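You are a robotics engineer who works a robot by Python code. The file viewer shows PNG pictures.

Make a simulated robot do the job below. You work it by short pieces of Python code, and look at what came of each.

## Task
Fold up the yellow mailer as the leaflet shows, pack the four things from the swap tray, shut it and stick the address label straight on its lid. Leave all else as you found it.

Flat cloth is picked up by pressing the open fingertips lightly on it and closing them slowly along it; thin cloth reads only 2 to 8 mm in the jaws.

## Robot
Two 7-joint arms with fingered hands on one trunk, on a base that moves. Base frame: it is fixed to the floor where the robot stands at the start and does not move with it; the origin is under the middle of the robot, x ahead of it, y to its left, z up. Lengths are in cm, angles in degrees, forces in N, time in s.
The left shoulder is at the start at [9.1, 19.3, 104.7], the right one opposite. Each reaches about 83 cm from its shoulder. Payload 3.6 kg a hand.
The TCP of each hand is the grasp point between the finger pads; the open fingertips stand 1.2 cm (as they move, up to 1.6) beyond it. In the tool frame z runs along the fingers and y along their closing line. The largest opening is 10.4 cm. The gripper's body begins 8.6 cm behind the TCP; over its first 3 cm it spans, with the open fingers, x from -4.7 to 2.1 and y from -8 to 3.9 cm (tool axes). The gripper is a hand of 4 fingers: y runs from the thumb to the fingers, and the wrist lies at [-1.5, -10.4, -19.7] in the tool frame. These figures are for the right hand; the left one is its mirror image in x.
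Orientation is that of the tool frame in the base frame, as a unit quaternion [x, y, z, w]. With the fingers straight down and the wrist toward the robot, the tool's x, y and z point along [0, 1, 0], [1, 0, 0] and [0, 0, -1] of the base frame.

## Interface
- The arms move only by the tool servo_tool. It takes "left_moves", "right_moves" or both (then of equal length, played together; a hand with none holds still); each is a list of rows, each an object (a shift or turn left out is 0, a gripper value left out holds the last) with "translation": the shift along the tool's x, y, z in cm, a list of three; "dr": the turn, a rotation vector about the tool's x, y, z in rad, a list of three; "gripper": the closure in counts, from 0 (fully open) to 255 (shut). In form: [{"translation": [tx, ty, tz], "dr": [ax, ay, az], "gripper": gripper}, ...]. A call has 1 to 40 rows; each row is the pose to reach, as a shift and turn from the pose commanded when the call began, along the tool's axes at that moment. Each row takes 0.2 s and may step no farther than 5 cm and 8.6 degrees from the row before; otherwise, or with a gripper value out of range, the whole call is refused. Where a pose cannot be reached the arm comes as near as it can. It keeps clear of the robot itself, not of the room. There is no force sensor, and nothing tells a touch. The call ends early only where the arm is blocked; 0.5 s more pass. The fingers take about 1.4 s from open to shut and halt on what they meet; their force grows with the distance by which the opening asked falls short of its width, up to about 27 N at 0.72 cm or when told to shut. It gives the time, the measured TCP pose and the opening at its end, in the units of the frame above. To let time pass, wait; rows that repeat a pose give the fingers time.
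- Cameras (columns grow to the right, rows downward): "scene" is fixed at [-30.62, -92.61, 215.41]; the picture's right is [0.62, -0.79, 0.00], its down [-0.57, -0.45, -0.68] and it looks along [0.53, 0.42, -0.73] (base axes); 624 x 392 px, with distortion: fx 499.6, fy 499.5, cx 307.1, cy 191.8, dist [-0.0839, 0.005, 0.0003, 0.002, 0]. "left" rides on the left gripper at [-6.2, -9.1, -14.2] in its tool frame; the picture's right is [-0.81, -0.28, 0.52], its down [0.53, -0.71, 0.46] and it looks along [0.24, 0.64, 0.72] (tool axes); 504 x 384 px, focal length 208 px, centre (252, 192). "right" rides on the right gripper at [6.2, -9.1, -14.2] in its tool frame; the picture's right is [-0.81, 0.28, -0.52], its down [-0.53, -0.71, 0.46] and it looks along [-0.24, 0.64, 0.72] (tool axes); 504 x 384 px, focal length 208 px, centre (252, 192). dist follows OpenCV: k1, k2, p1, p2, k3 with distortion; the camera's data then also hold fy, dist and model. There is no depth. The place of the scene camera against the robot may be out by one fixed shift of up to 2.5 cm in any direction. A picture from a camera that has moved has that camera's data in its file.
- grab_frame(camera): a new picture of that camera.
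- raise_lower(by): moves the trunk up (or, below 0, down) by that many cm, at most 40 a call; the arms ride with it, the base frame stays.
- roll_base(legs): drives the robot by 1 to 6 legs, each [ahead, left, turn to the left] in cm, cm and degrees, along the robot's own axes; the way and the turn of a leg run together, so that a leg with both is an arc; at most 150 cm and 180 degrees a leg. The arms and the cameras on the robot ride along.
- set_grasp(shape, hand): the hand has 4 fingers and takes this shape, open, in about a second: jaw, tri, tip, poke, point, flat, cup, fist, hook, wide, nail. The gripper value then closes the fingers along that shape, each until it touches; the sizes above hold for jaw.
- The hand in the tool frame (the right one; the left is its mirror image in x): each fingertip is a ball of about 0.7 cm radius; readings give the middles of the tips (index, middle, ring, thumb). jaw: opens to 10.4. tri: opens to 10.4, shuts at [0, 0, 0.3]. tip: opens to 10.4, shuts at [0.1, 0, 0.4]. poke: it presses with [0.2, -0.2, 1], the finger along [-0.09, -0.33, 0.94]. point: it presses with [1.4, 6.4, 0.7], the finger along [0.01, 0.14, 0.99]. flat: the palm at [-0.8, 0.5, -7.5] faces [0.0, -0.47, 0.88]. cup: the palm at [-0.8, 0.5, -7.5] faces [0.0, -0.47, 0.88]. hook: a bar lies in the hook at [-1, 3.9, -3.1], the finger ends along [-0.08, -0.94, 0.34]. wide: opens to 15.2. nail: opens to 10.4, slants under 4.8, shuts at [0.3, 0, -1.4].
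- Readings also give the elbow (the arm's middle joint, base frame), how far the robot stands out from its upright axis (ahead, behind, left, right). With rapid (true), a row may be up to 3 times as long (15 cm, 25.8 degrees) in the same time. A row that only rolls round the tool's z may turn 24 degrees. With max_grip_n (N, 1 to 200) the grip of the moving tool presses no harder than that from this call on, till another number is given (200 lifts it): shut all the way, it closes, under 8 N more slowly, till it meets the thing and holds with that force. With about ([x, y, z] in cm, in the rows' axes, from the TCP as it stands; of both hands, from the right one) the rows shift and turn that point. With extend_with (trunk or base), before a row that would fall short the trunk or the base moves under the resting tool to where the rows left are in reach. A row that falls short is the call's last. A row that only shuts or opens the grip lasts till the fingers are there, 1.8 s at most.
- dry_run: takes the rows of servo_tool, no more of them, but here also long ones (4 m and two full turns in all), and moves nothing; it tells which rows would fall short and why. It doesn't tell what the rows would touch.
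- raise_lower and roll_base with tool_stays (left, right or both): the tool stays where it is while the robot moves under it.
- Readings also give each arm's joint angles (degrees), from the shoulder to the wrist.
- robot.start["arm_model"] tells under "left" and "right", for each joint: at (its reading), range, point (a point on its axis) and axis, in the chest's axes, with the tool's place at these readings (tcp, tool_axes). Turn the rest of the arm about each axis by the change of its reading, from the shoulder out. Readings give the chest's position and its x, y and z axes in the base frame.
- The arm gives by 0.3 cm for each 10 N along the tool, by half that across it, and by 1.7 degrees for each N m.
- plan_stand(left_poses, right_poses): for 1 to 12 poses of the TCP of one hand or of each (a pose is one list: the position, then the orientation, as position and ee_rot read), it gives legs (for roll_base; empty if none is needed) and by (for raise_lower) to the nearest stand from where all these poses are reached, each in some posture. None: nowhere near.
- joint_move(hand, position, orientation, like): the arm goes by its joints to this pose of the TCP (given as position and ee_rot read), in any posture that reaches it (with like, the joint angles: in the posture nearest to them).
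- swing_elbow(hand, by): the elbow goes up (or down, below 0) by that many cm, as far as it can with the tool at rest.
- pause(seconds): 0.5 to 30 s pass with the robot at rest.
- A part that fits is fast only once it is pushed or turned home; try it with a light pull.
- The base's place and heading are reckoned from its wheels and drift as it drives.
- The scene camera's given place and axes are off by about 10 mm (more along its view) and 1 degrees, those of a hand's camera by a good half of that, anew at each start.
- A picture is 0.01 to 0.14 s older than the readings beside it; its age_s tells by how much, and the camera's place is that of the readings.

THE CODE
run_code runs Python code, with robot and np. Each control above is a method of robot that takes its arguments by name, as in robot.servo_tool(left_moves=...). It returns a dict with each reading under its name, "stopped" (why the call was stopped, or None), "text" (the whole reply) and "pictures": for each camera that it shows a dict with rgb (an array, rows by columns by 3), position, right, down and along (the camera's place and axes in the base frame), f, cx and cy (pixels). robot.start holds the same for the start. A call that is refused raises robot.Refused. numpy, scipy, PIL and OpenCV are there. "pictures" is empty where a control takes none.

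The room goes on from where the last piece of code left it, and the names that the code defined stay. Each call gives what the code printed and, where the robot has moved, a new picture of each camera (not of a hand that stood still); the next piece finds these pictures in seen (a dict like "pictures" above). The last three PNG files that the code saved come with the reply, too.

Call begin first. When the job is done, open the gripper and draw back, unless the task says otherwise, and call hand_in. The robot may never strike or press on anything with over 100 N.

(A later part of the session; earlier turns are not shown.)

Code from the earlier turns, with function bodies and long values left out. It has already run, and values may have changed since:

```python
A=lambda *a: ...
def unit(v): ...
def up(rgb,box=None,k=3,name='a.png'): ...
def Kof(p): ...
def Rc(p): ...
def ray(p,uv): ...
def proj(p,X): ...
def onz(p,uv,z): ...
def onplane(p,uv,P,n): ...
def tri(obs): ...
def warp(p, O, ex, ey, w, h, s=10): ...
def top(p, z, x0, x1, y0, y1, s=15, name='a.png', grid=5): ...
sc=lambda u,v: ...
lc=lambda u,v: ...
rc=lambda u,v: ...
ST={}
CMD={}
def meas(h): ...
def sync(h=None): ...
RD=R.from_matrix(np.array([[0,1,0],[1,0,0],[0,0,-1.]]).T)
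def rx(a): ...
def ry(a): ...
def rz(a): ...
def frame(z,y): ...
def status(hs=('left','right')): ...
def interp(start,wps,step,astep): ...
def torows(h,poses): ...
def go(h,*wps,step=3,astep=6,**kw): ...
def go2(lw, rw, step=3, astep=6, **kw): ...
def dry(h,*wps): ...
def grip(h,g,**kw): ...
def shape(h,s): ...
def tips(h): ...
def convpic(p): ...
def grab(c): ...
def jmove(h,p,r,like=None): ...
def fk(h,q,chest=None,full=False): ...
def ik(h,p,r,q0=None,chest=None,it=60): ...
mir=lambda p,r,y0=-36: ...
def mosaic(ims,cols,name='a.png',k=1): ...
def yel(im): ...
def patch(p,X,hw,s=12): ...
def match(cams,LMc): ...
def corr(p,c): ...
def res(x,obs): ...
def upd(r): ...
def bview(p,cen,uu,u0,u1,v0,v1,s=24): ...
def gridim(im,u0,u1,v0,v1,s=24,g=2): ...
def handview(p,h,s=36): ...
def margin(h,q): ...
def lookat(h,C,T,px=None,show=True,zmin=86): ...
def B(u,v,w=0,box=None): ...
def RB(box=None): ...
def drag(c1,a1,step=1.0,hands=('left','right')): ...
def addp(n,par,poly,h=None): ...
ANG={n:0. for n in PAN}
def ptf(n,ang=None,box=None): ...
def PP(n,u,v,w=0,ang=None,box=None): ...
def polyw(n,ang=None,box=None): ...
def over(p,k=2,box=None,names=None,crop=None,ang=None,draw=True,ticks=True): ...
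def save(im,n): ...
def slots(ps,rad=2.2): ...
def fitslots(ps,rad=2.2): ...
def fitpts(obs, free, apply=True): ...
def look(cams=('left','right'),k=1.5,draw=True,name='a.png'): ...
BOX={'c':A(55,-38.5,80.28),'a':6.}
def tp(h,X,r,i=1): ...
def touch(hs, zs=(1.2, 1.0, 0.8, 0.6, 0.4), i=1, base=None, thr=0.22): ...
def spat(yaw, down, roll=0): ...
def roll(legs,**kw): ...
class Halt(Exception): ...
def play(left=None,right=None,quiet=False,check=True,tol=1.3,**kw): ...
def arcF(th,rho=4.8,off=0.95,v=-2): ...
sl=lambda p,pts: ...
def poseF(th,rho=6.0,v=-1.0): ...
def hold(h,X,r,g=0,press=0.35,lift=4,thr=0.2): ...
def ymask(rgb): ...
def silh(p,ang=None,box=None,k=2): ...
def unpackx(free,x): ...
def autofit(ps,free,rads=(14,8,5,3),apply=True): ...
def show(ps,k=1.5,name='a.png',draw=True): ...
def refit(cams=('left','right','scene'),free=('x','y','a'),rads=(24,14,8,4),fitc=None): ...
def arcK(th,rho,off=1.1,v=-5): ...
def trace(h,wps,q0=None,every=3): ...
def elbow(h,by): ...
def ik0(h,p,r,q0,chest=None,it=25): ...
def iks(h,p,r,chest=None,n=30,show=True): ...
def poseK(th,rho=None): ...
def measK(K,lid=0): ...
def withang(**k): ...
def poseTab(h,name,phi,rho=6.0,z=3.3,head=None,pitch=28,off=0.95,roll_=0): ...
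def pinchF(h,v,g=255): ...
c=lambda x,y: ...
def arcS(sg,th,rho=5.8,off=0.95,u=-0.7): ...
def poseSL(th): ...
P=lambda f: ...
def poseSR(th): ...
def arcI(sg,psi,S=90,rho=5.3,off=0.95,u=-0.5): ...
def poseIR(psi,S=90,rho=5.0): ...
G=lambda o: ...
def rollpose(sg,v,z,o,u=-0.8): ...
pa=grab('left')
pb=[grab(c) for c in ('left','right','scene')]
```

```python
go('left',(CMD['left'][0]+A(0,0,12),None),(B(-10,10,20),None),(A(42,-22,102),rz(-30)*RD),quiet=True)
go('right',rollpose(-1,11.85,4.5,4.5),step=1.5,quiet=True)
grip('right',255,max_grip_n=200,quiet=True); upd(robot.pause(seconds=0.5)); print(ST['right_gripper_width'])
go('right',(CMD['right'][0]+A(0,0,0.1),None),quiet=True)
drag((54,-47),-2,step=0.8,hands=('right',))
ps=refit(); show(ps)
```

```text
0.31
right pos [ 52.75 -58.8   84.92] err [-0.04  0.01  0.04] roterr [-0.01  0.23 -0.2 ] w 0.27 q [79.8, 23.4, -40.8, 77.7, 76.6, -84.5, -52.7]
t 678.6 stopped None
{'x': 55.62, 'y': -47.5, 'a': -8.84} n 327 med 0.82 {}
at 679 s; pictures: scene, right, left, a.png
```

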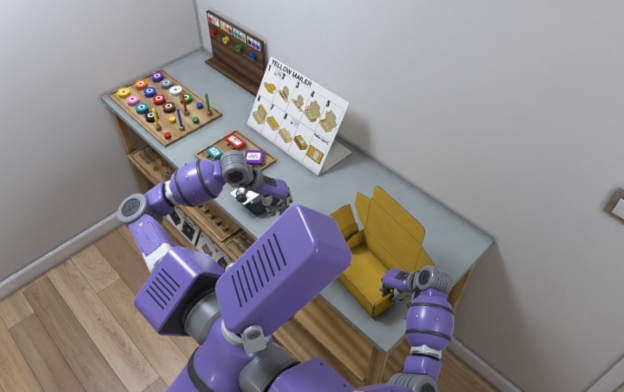

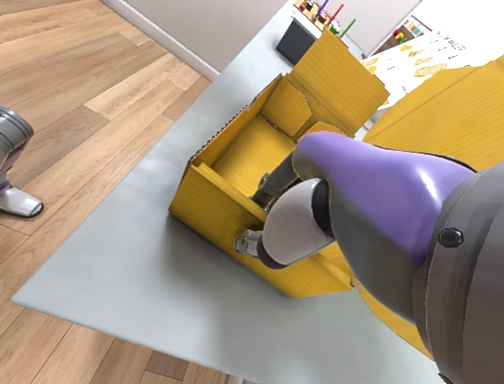

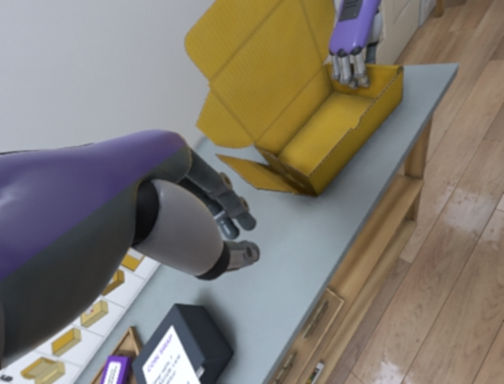

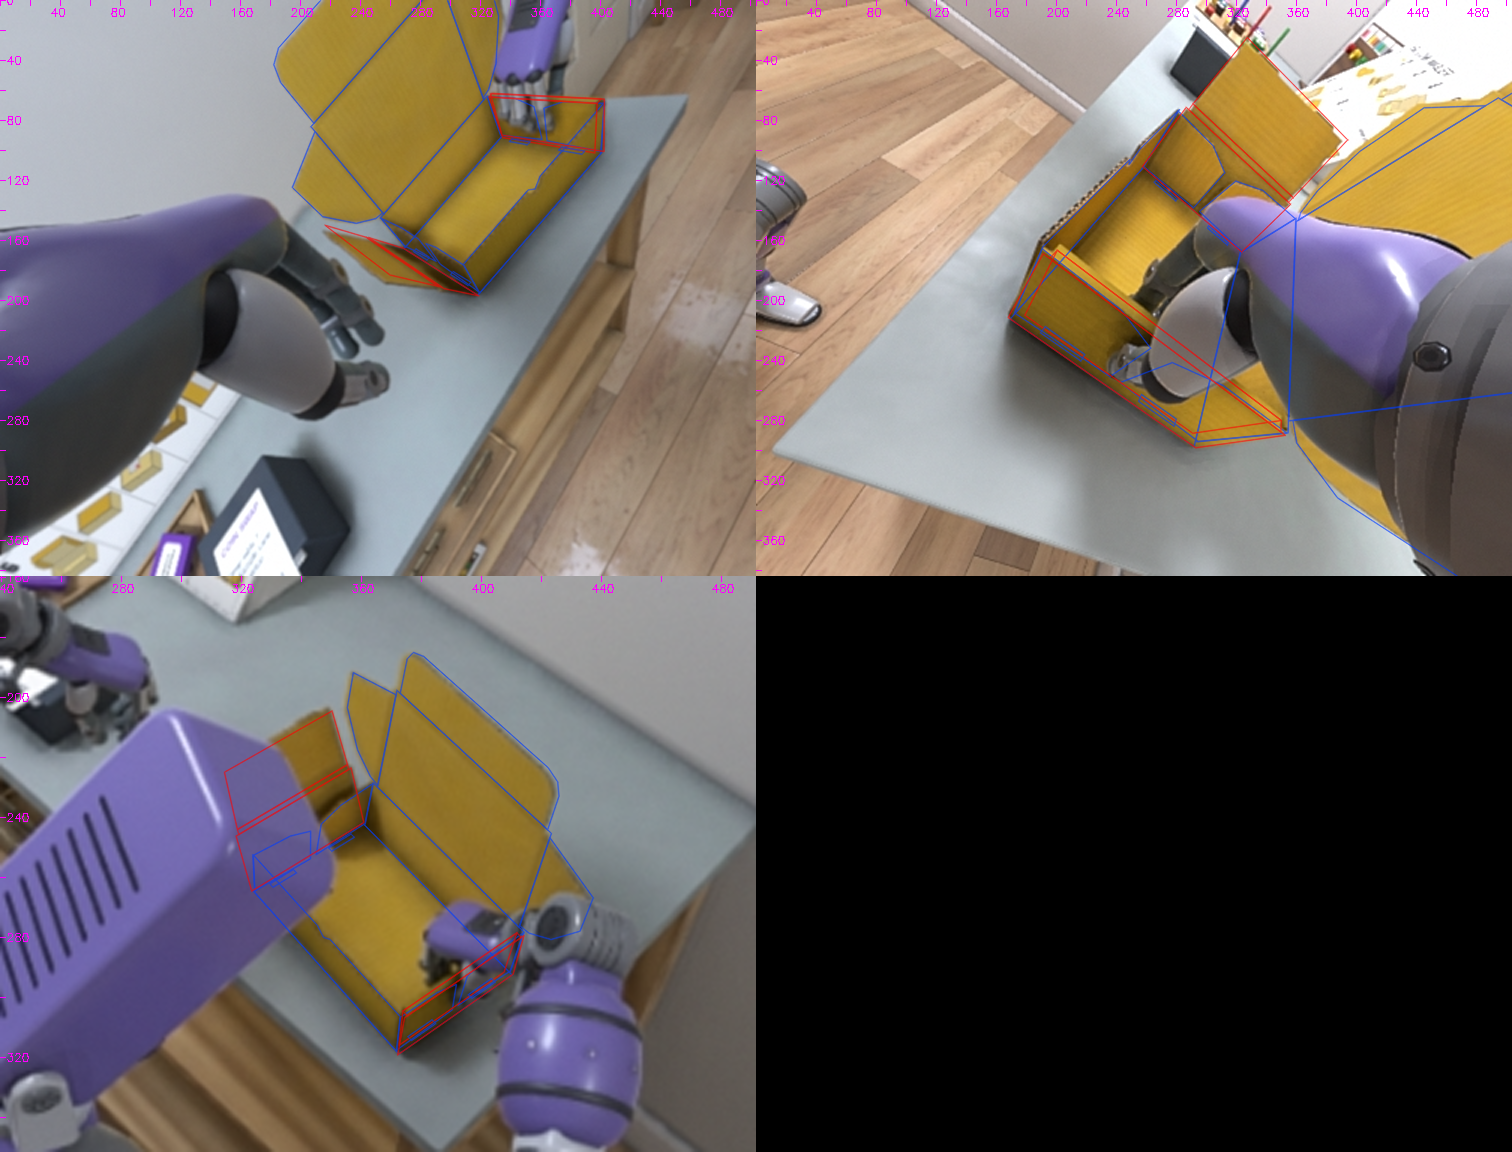

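```python
drag((54,-44),10,step=0.8,hands=('right',))
go('right',(CMD['right'][0]-A(0,0,0.1),None),quiet=True); grip('right',G(4.5),quiet=True); upd(robot.pause(seconds=0.5))
go('right',(CMD['right'][0]+A(0,0,9),None),step=1.5,quiet=True)
go('right',(B(-10,-12,16),RB()*rz(20)*RD,232),quiet=True)
roll([[0,9,0]])
shape('left','flat')
ps=refit(free=('x','y','a','K','SL'),rads=(20,12,6,3)); show(ps)
```

```text
right pos [ 54.85 -55.44  84.94] err [-0.12  0.18  0.06] roterr [ 0.05 -0.22  0.12] w 0.21 q [90.1, 11.9, -44.6, 54.0, 80.3, -91.6, -76.6]
t 680.6 stopped None
base [-8.66, -43.33, -6.5] None
{'x': 54.14, 'y': -43.9, 'a': 10.84, 'K': 88.17, 'SL': 62.96} n 394 med 0.61 {'K': 6, 'SL': 39}
at 690 s; pictures: scene, right, left, a.png
```

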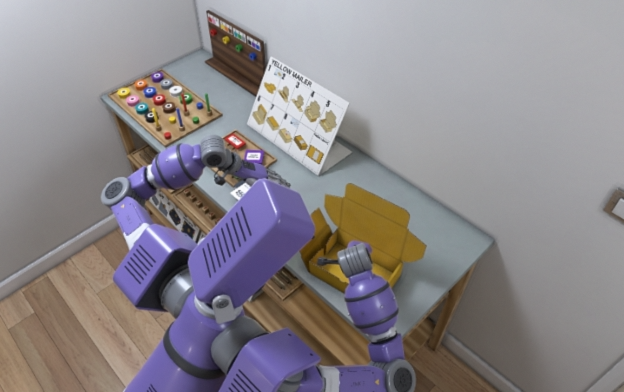

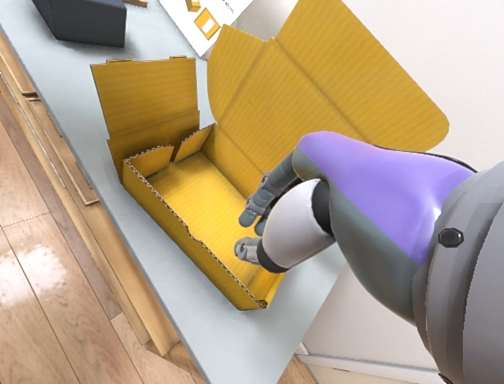

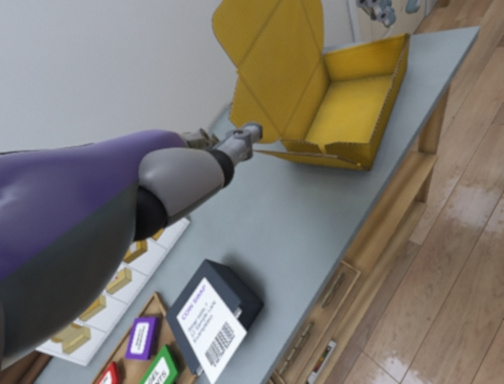

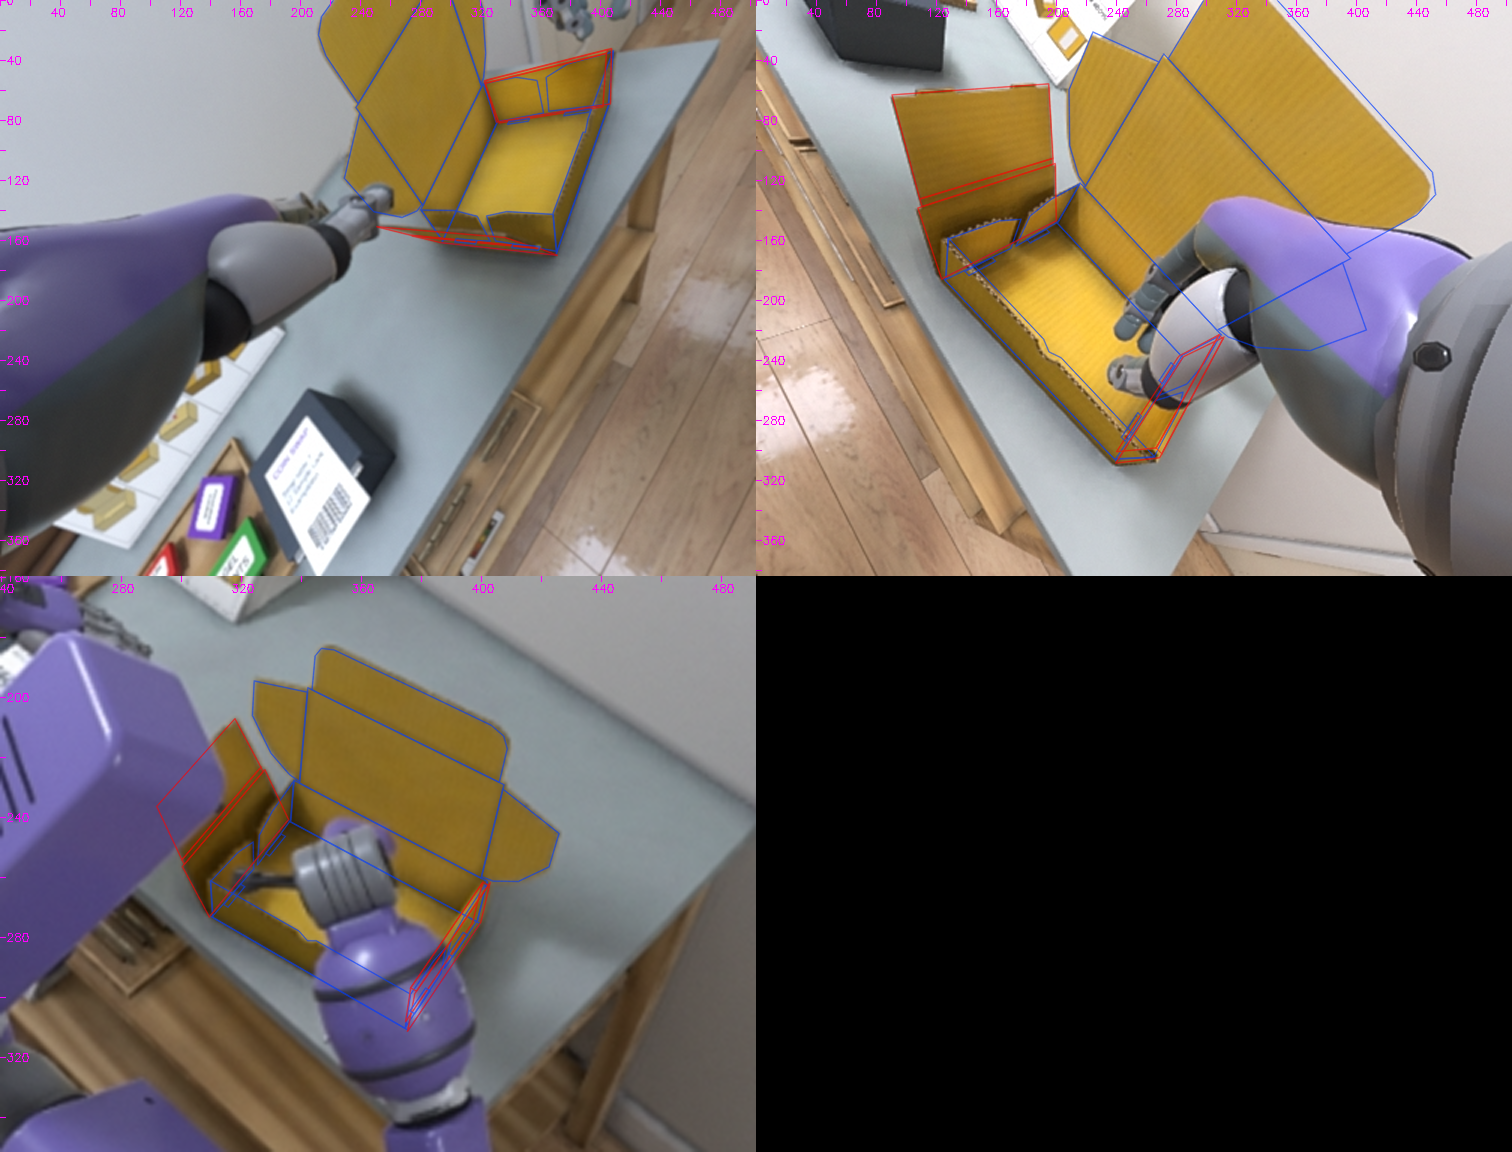

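```python
rr_=RB()*rz(8)*ry(-4)*RD
go('right',(B(-0.7,-4,14),rr_,232),quiet=True)
hold('right',B(-0.7,-4,0),rr_,g=232,press=0.15)
print(ST['left_fingertips'])
def poseIL(psi,S=90,rho=5.2): return tp('left',arcI(1,psi,S,rho),spat(BOX['a']-85,15+40*min(1,max(0,psi)/125)))
go('left',(poseIL(0,50)[0]+A(0,3,5),poseIL(0,50)[1]),poseIL(0,50),step=1.5,quiet=True)
go('left',*[poseIL(max(0,(s-68)*1.0),s) for s in (56,62,68,74,80,85,90)],*[poseIL(p) for p in range(30,91,6)],step=1.2)
ANG.update(SL=88,ML=52,IL=36)
ps=[grab(c) for c in ('left','right','scene')]; show(ps)
```

```text
right touch: tips z [81.34 81.39 81.76 81.31] lag 0.34 arm err [-0.    0.02  0.3 ]
[[-1.11, 9.68, -2.54], [1.06, 10.54, -1.97], [3.25, 9.78, -2.33], [-4.25, 5.56, -4.66]]
left pos [ 48.5  -28.    89.87] err [-0.02 -0.21 -0.06] roterr [-0.22 -0.11  0.15] w 0.02 q [84.8, 38.0, -45.5, 95.4, 75.1, -93.3, -30.3]
t 703.4 stopped None
at 703 s; pictures: scene, right, left, a.png
```

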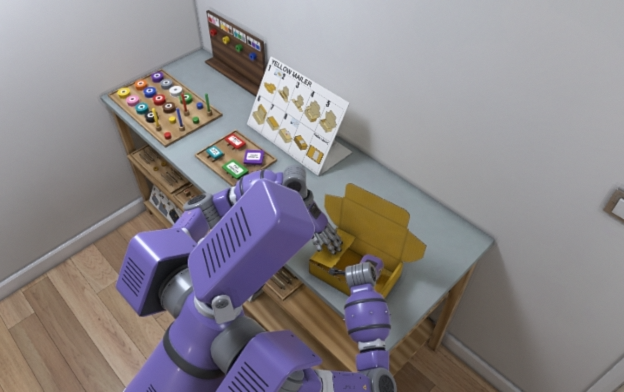

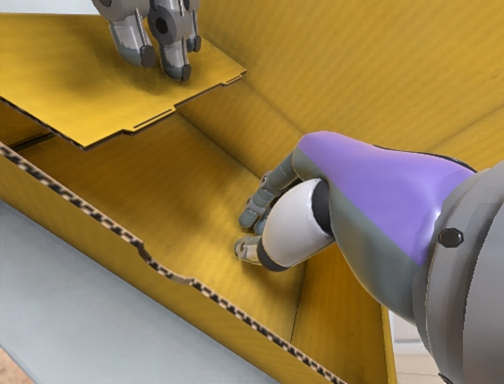

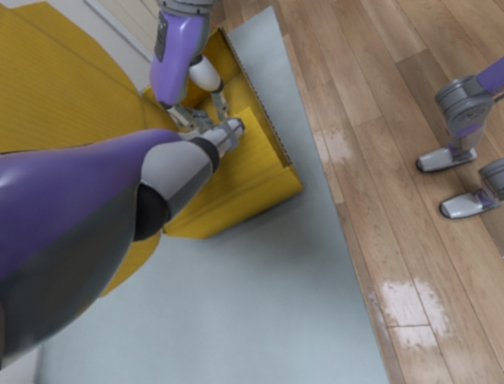

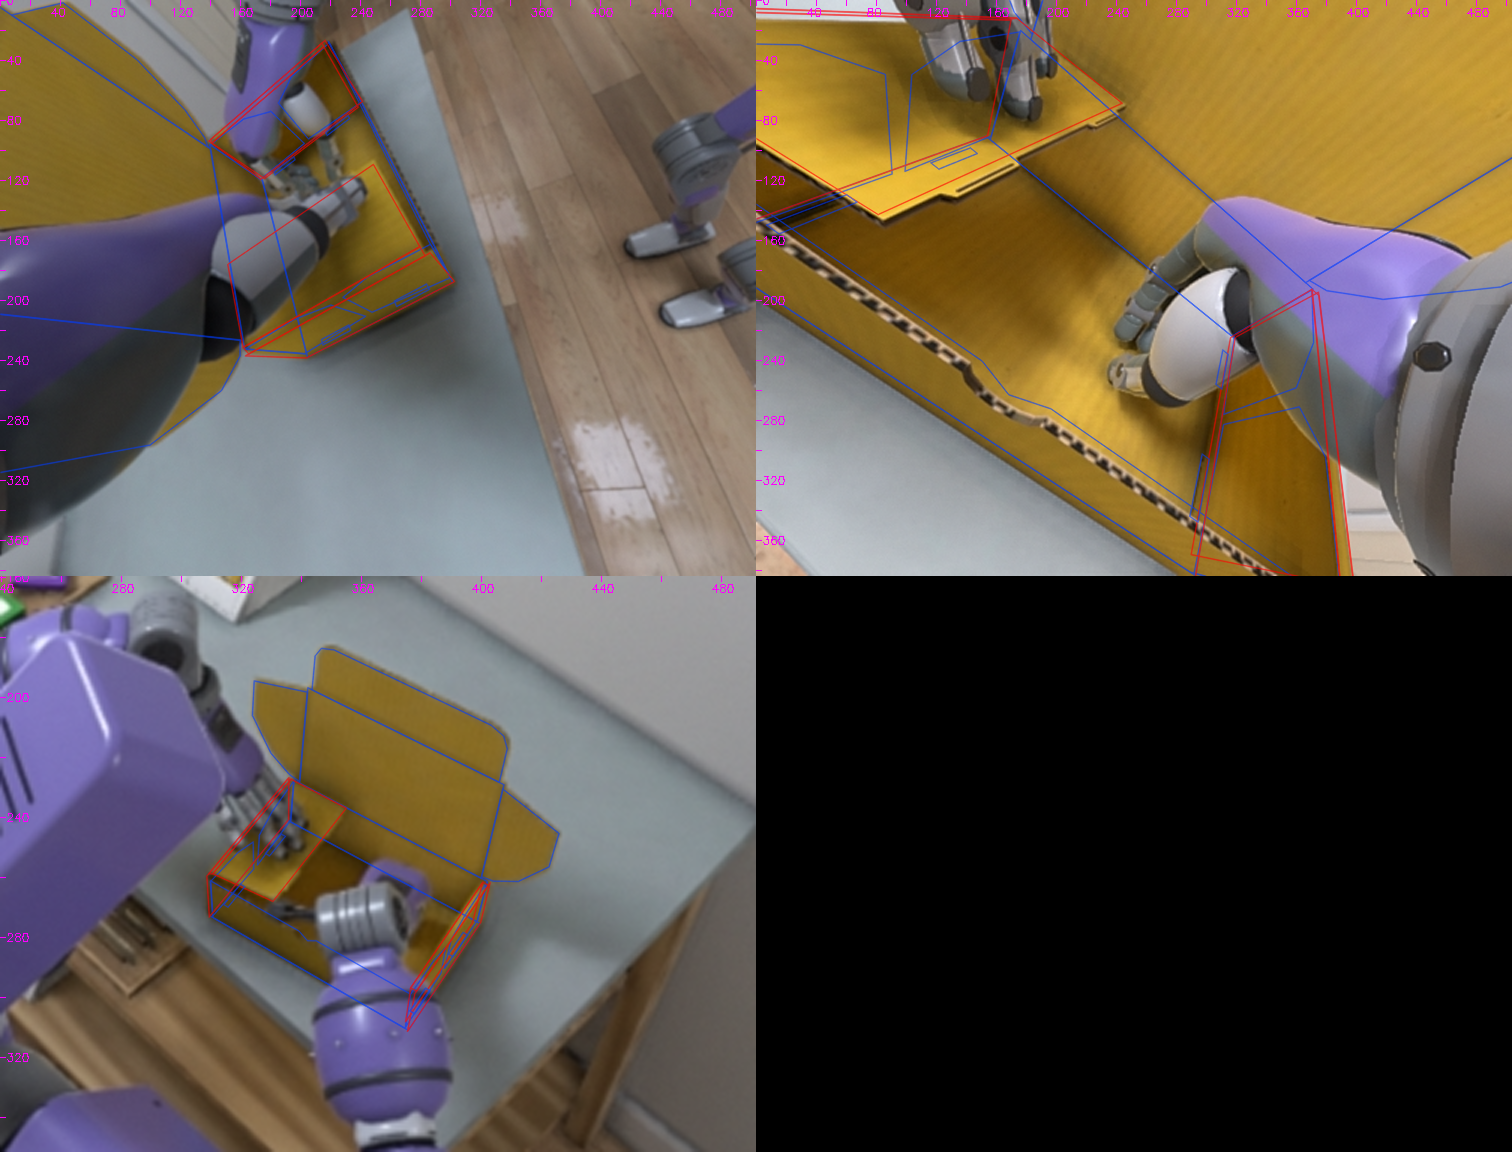

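```python
go('left',*[poseIL(p,rho=5.0) for p in range(96,131,5)],step=1.0)
pa=grab('right')
upd(robot.pause(seconds=8))
go('left',*[poseIL(p,rho=5.0) for p in (120,108,96,84,72)],step=1.0,quiet=True)
go('left',tp('left',B(-1,13,18),spat(BOX['a']-80,35)),tp('left',B(-3,16,20),spat(BOX['a']-80,28)),step=1.5,quiet=True)
shape('left','jaw'); upd(robot.pause(seconds=1))
go('left',rollpose(1,13,17,7),rollpose(1,12.8,12.5,7),step=2)
upd(robot.pause(seconds=0.5))
ANG.update(SL=69,ML=52,IL=36,F=85)
ps=[grab(c) for c in ('left','right','scene')]; autofit(ps,['x','y','a','K'],rads=(6,3)); show(ps+[pa])
```

```text
left pos [ 48.6  -27.79  88.89] err [ 0.06 -0.1   0.24] roterr [-0.54 -0.22  0.17] w 0.02 q [89.0, 33.3, -52.0, 91.7, 69.4, -99.7, -27.9]
t 705.3 stopped None
left pos [ 51.13 -31.71  93.09] err [ 0.18 -0.24  0.31] roterr [-0.04  0.23  0.14] w 7.05 q [85.0, 35.1, -40.0, 89.8, 84.2, -87.0, -39.3]
t 721.9 stopped None
{'x': 53.87, 'y': -43.83, 'a': 10.57, 'K': 87.26} n 228 med 0.38 {'K': 0}
at 722 s; pictures: scene, left, a.png
```

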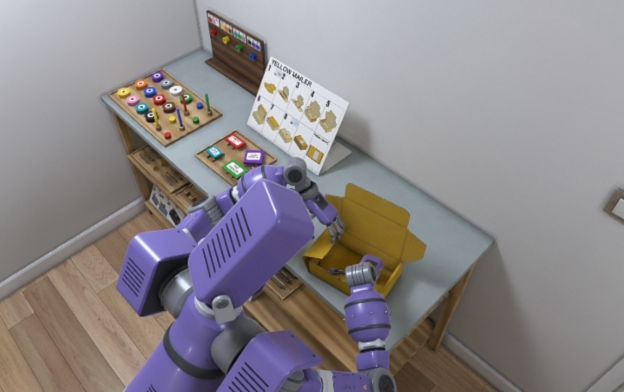

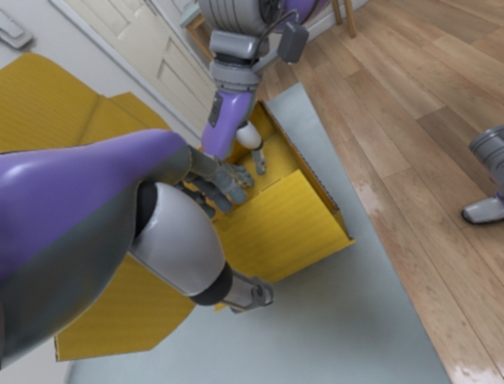

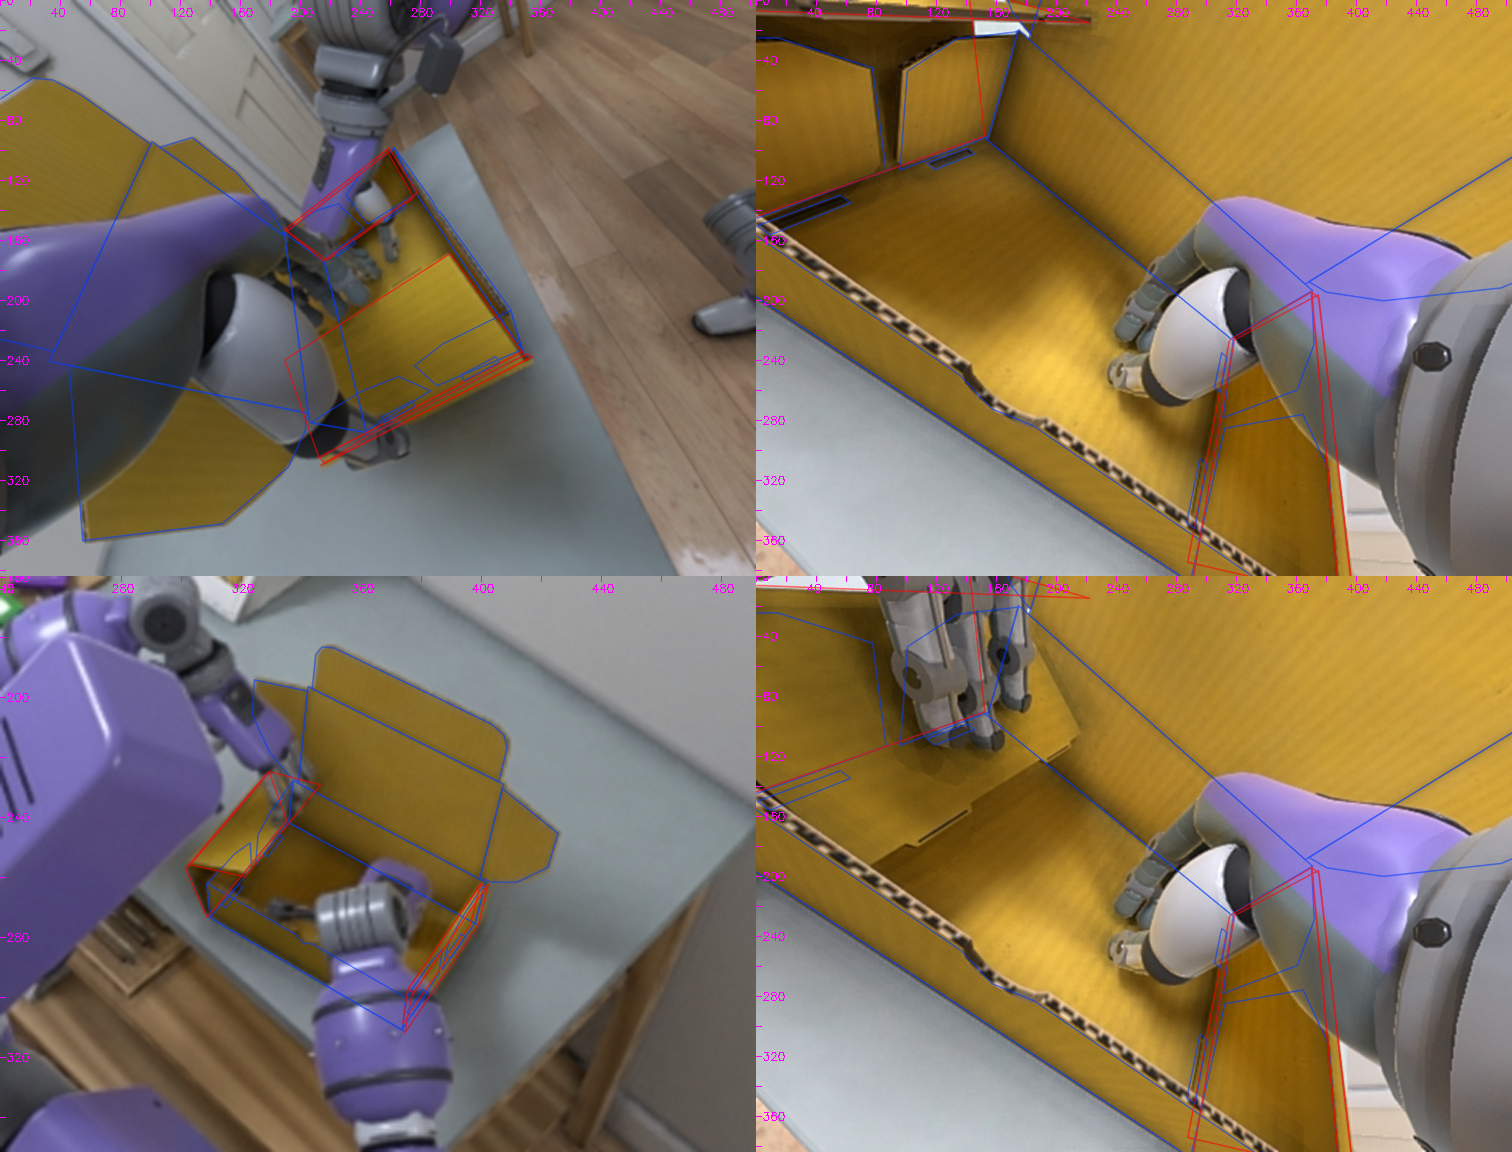

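```python
go('left',rollpose(1,12.5,10.6,7),rollpose(1,10.8,8.6,7),rollpose(1,10.5,7.2,6.2),rollpose(1,10.3,6.1,5.2),step=0.4,max_grip_n=20); print(ST['left_fingertips'])
go('left',rollpose(1,10.6,4.9,4.4),rollpose(1,10.9,4.1,3.8),rollpose(1,11.2,3.6,3.0),rollpose(1,11.4,3.4,2.2),step=0.4); print(ST['left_fingertips'])
pa=grab('right')
grip('left',255,max_grip_n=200)
for v in (11.5,11.7,11.9):
    go('left',(B(-0.8,v,3.45),None,255),quiet=True); upd(robot.pause(seconds=1.5))
    print(v,ST['left_gripper_width'],ST['left_fingertips'],meas('left')[0]-CMD['left'][0])
pb=grab('right'); mosaic([over(p,3.4,crop=(0,0,224,220),draw=False) for p in (pa,pb)],2,'b.png')
```

```text
left pos [ 51.13 -33.74  86.56] err [-0.06  0.12  0.18] roterr [ 0.    0.   -0.16] w 3.4 q [79.3, 32.3, -42.5, 87.2, 79.7, -80.8, -43.3]
t 726.6 stopped None
[[-0.59, 2.35, 0.42], [1.11, 2.57, 0.34], [2.81, 2.39, -0.02], [0.01, -1.9, 0.14]]
left pos [ 50.94 -32.84  83.88] err [-0.06 -0.07  0.2 ] roterr [-0.11 -0.02 -0.28] w 3.02 q [76.5, 32.9, -42.6, 85.8, 79.4, -78.5, -46.6]
t 729.1 stopped None
[[-0.59, 2.33, 0.47], [1.11, 2.43, 0.31], [2.85, 2.15, 0.02], [0.03, -1.5, 0.17]]
left pos [ 50.95 -32.84  83.9 ] err [-0.05 -0.07  0.22] roterr [-0.24  0.08 -0.05] w 2.62 q [76.5, 32.9, -42.5, 85.8, 79.4, -78.5, -46.6]
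t 729.9 stopped None
11.5 2.04 [[-0.73, 1.93, 0.31], [1.11, 2.0, 0.41], [2.73, 1.88, -0.02], [-0.01, -1.05, 0.11]] [ 0.06 -0.06  0.19]
11.7 1.98 [[-0.73, 1.93, 0.31], [1.11, 2.0, 0.41], [2.73, 1.88, -0.02], [-0.01, -1.05, 0.11]] [ 0.04 -0.29  0.24]
11.9 1.97 [[-0.75, 1.82, 0.28], [1.14, 1.84, 0.28], [2.87, 1.79, 0.0], [-0.13, -1.04, 0.18]] [-0.01 -0.07  0.14]
at 737 s; pictures: scene, left, b.png
```

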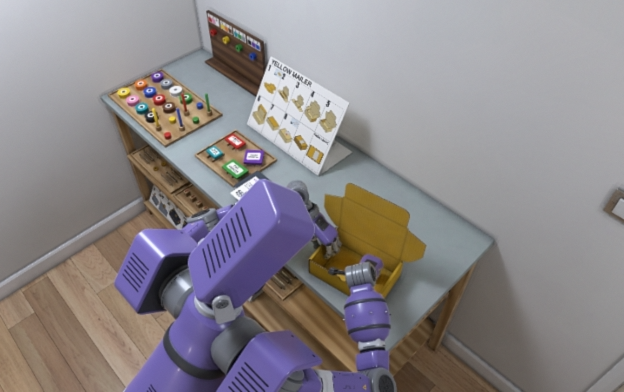

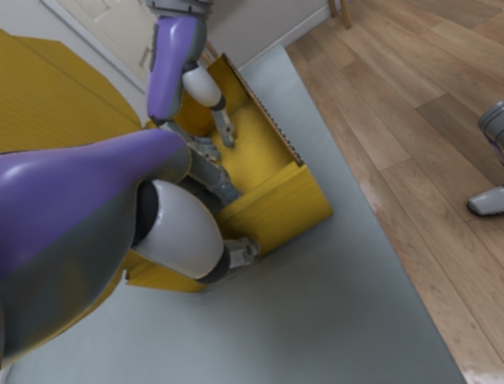

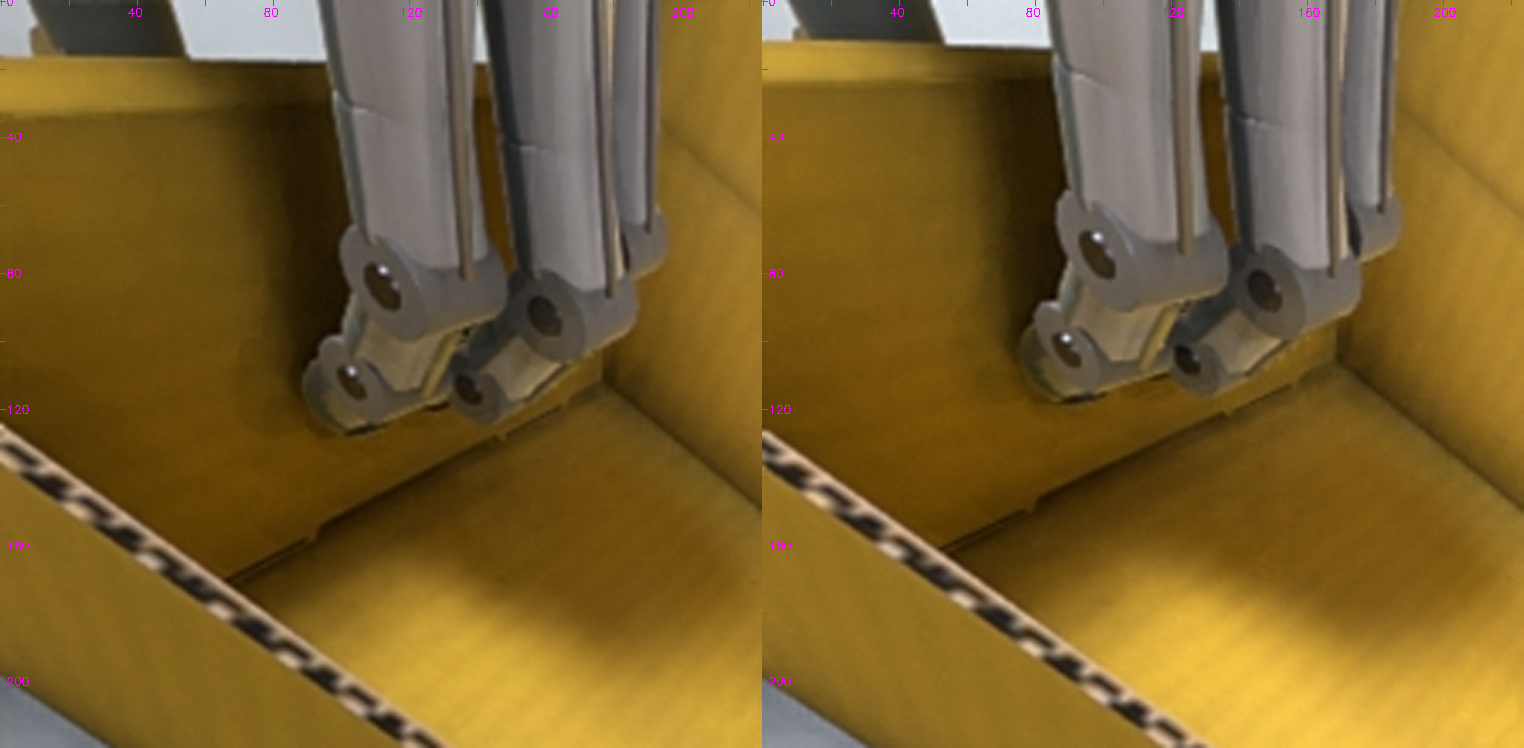

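```python
go('left',(B(-0.8,11.75,3.3),None,G(3.2)),quiet=True); upd(robot.pause(seconds=0.8)); print(ST['left_gripper_width'])
grip('left',255,max_grip_n=200)
for i in range(2):
    upd(robot.pause(seconds=1.5)); print(ST['left_gripper_width'],ST['left_fingertips'],meas('left')[0]-CMD['left'][0])
pb=grab('right'); mosaic([over(p,3.4,crop=(0,0,224,220),draw=False) for p in (pa,pb)],2,'b.png')
```

```text
3.23
left pos [ 51.05 -32.33  83.6 ] err [0.12 0.1  0.02] roterr [-0.02  0.11 -0.16] w 1.74 q [76.3, 33.4, -42.3, 85.6, 79.6, -78.7, -47.3]
t 739.7 stopped None
1.16 [[-0.49, 1.33, 0.28], [1.15, 1.41, 0.26], [2.68, 1.36, 0.03], [0.07, -0.51, 0.05]] [ 0.06  0.13 -0.01]
1.15 [[-0.49, 1.33, 0.28], [1.15, 1.41, 0.26], [2.68, 1.36, 0.03], [0.07, -0.51, 0.05]] [ 0.06  0.12 -0.01]
at 743 s; pictures: scene, left, b.png
```

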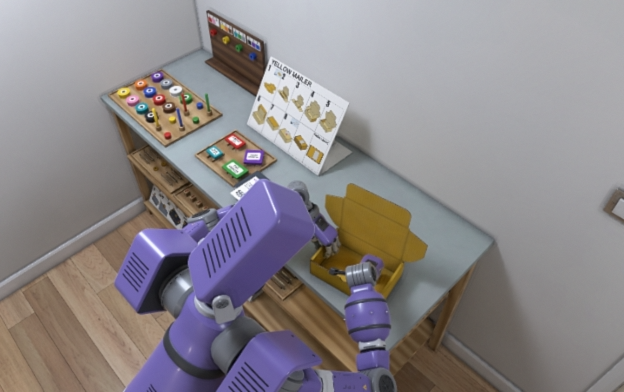

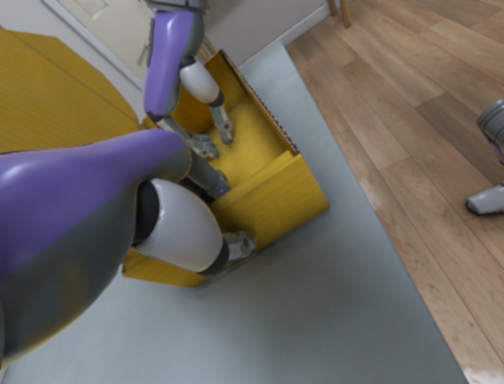

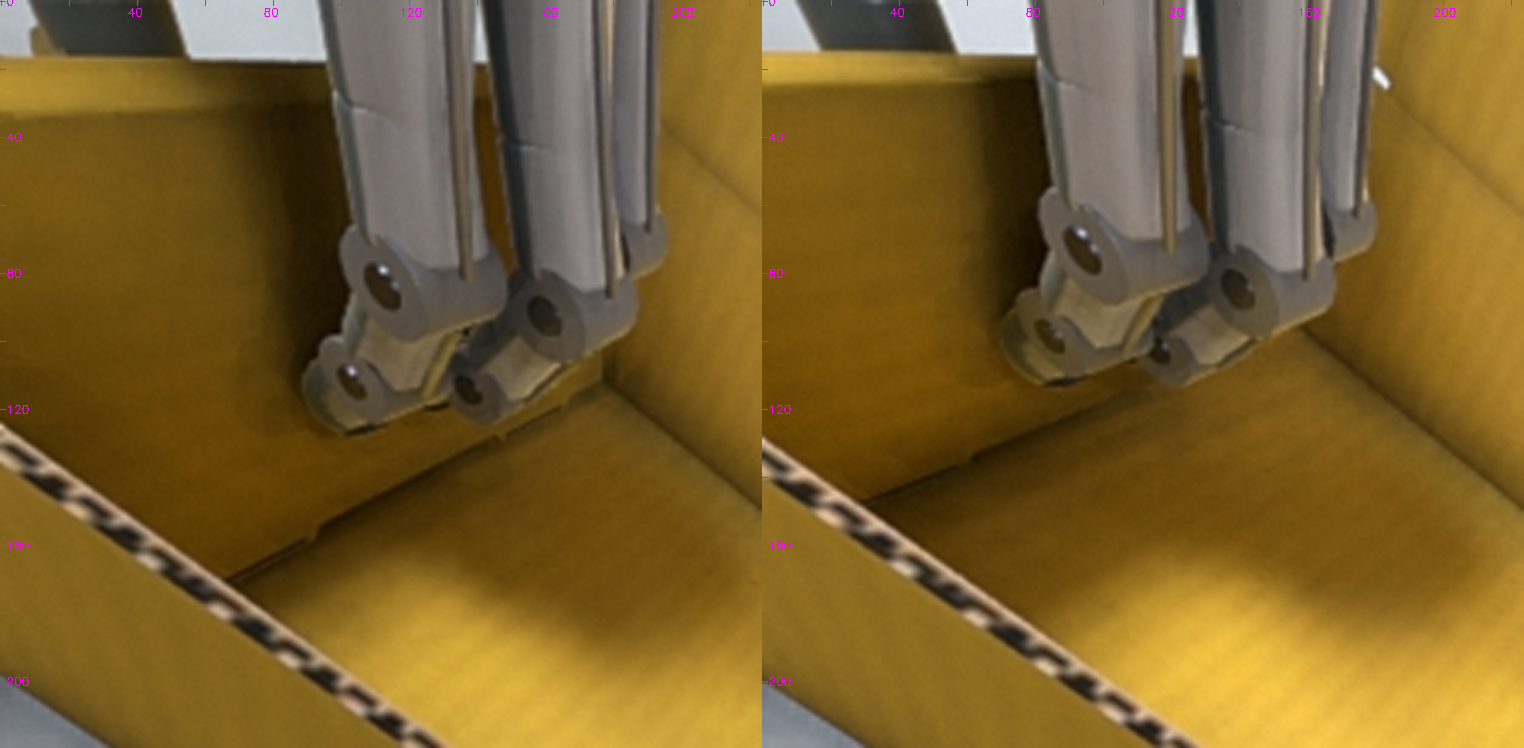

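```python
for v in (12.0,12.25):
    go('left',(B(-0.8,v,3.25),None,255),quiet=True); upd(robot.pause(seconds=1.5))
    print(v,ST['left_gripper_width'],ST['left_fingertips'],meas('left')[0]-CMD['left'][0])
pa=grab('right')
go('left',(B(-0.8,12.0,3.2),None,G(2.2)),quiet=True); upd(robot.pause(seconds=0.8)); print(ST['left_gripper_width'])
grip('left',255,max_grip_n=200)
for i in range(2):
    upd(robot.pause(seconds=1.5)); print(ST['left_gripper_width'],ST['left_fingertips'],meas('left')[0]-CMD['left'][0])
pb=grab('right'); mosaic([over(p,3.4,crop=(0,0,224,220),draw=False) for p in (pa,pb)],2,'b.png')
```

```text
12.0 1.17 [[-0.76, 1.34, 0.34], [1.15, 1.41, 0.26], [2.78, 1.36, 0.03], [0.07, -0.51, 0.05]] [-0.08  0.05  0.02]
12.25 1.13 [[-0.68, 1.4, 0.28], [1.15, 1.41, 0.26], [2.78, 1.36, 0.03], [0.07, -0.51, 0.05]] [ 0.05 -0.06 -0.03]
2.03
left pos [ 50.93 -32.16  83.51] err [0.05 0.02 0.03] roterr [ 0.1   0.13 -0.28] w 0.69 q [76.1, 33.7, -42.2, 85.6, 79.8, -78.7, -47.7]
t 750.5 stopped None
0.67 [[-0.9, 1.18, 0.39], [1.02, 1.27, 0.28], [2.73, 1.24, -0.05], [-0.02, -0.57, 0.18]] [0.08 0.02 0.04]
0.67 [[-0.41, 1.16, 0.35], [1.11, 1.18, 0.36], [2.73, 1.24, -0.05], [0.02, -0.59, 0.22]] [-0.05  0.11  0.09]
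at 753 s; pictures: scene, left, b.png
```

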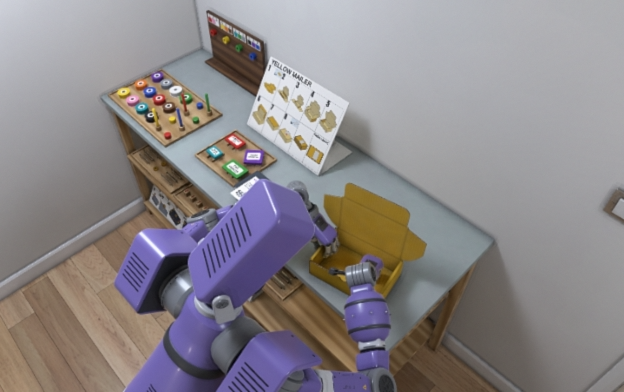

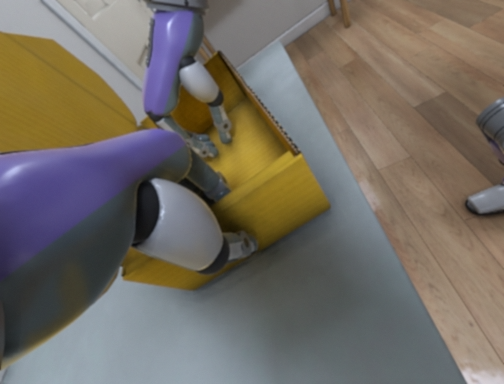

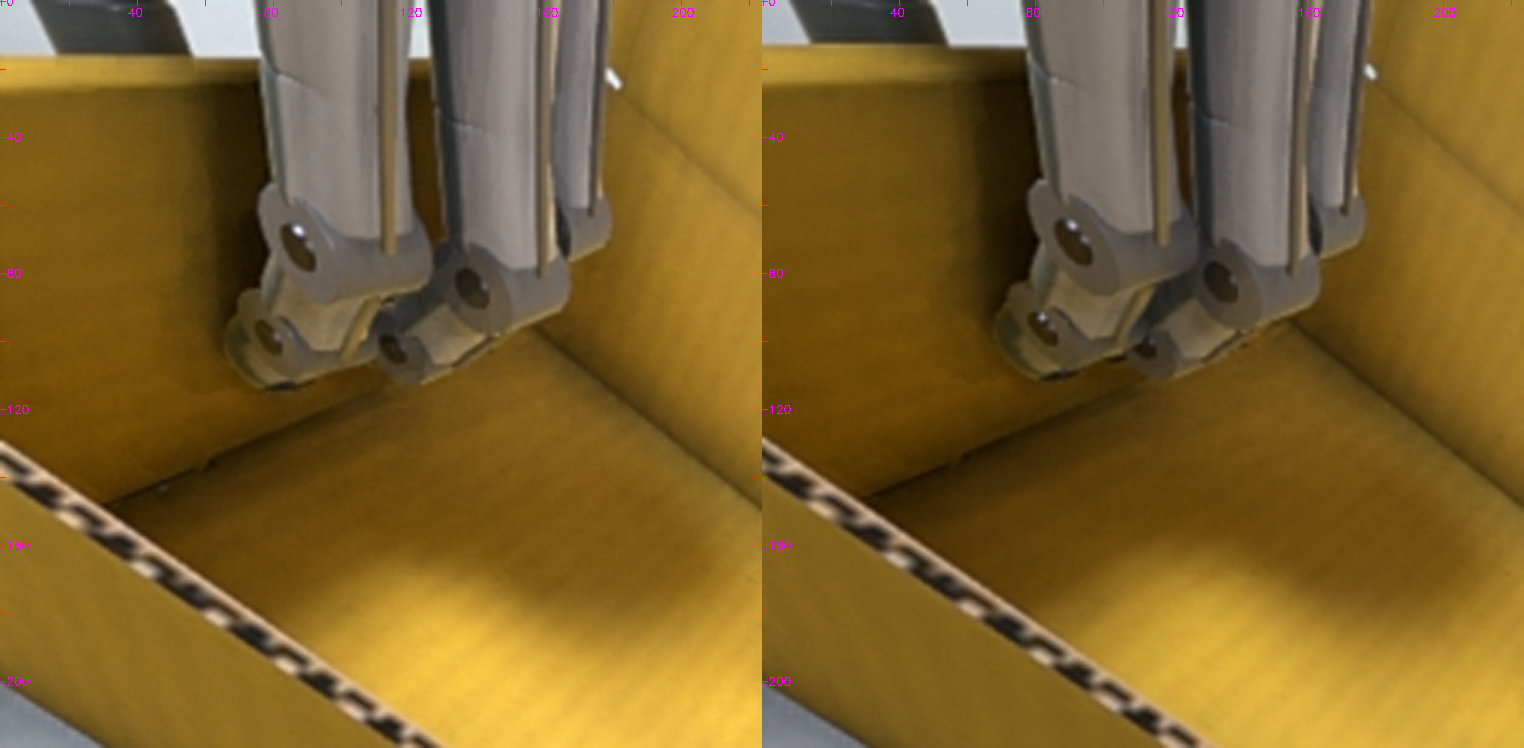

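```python
upd(robot.pause(seconds=3))
go('left',(None,None,G(2.2)),(None,None,G(4.5)),quiet=True); upd(robot.pause(seconds=1.0))
go('left',(B(-0.8,12,13),None),step=1.5,quiet=True)
ANG.update(SL=90,ML=90,IL=90,FtL=90,KtL=90)
pb=[grab(c) for c in ('left','right','scene')]; autofit(pb,['x','y','a','K'],rads=(6,3))
mosaic([over(pb[1],3.4,crop=(0,0,224,220),draw=d) for d in (False,True)],2,'b.png'); show(pb)
```

```text
{'x': 54.1, 'y': -43.86, 'a': 11.59, 'K': 87.2} n 244 med 0.38 {'K': 0}
at 761 s; pictures: scene, left, b.png, a.png
```

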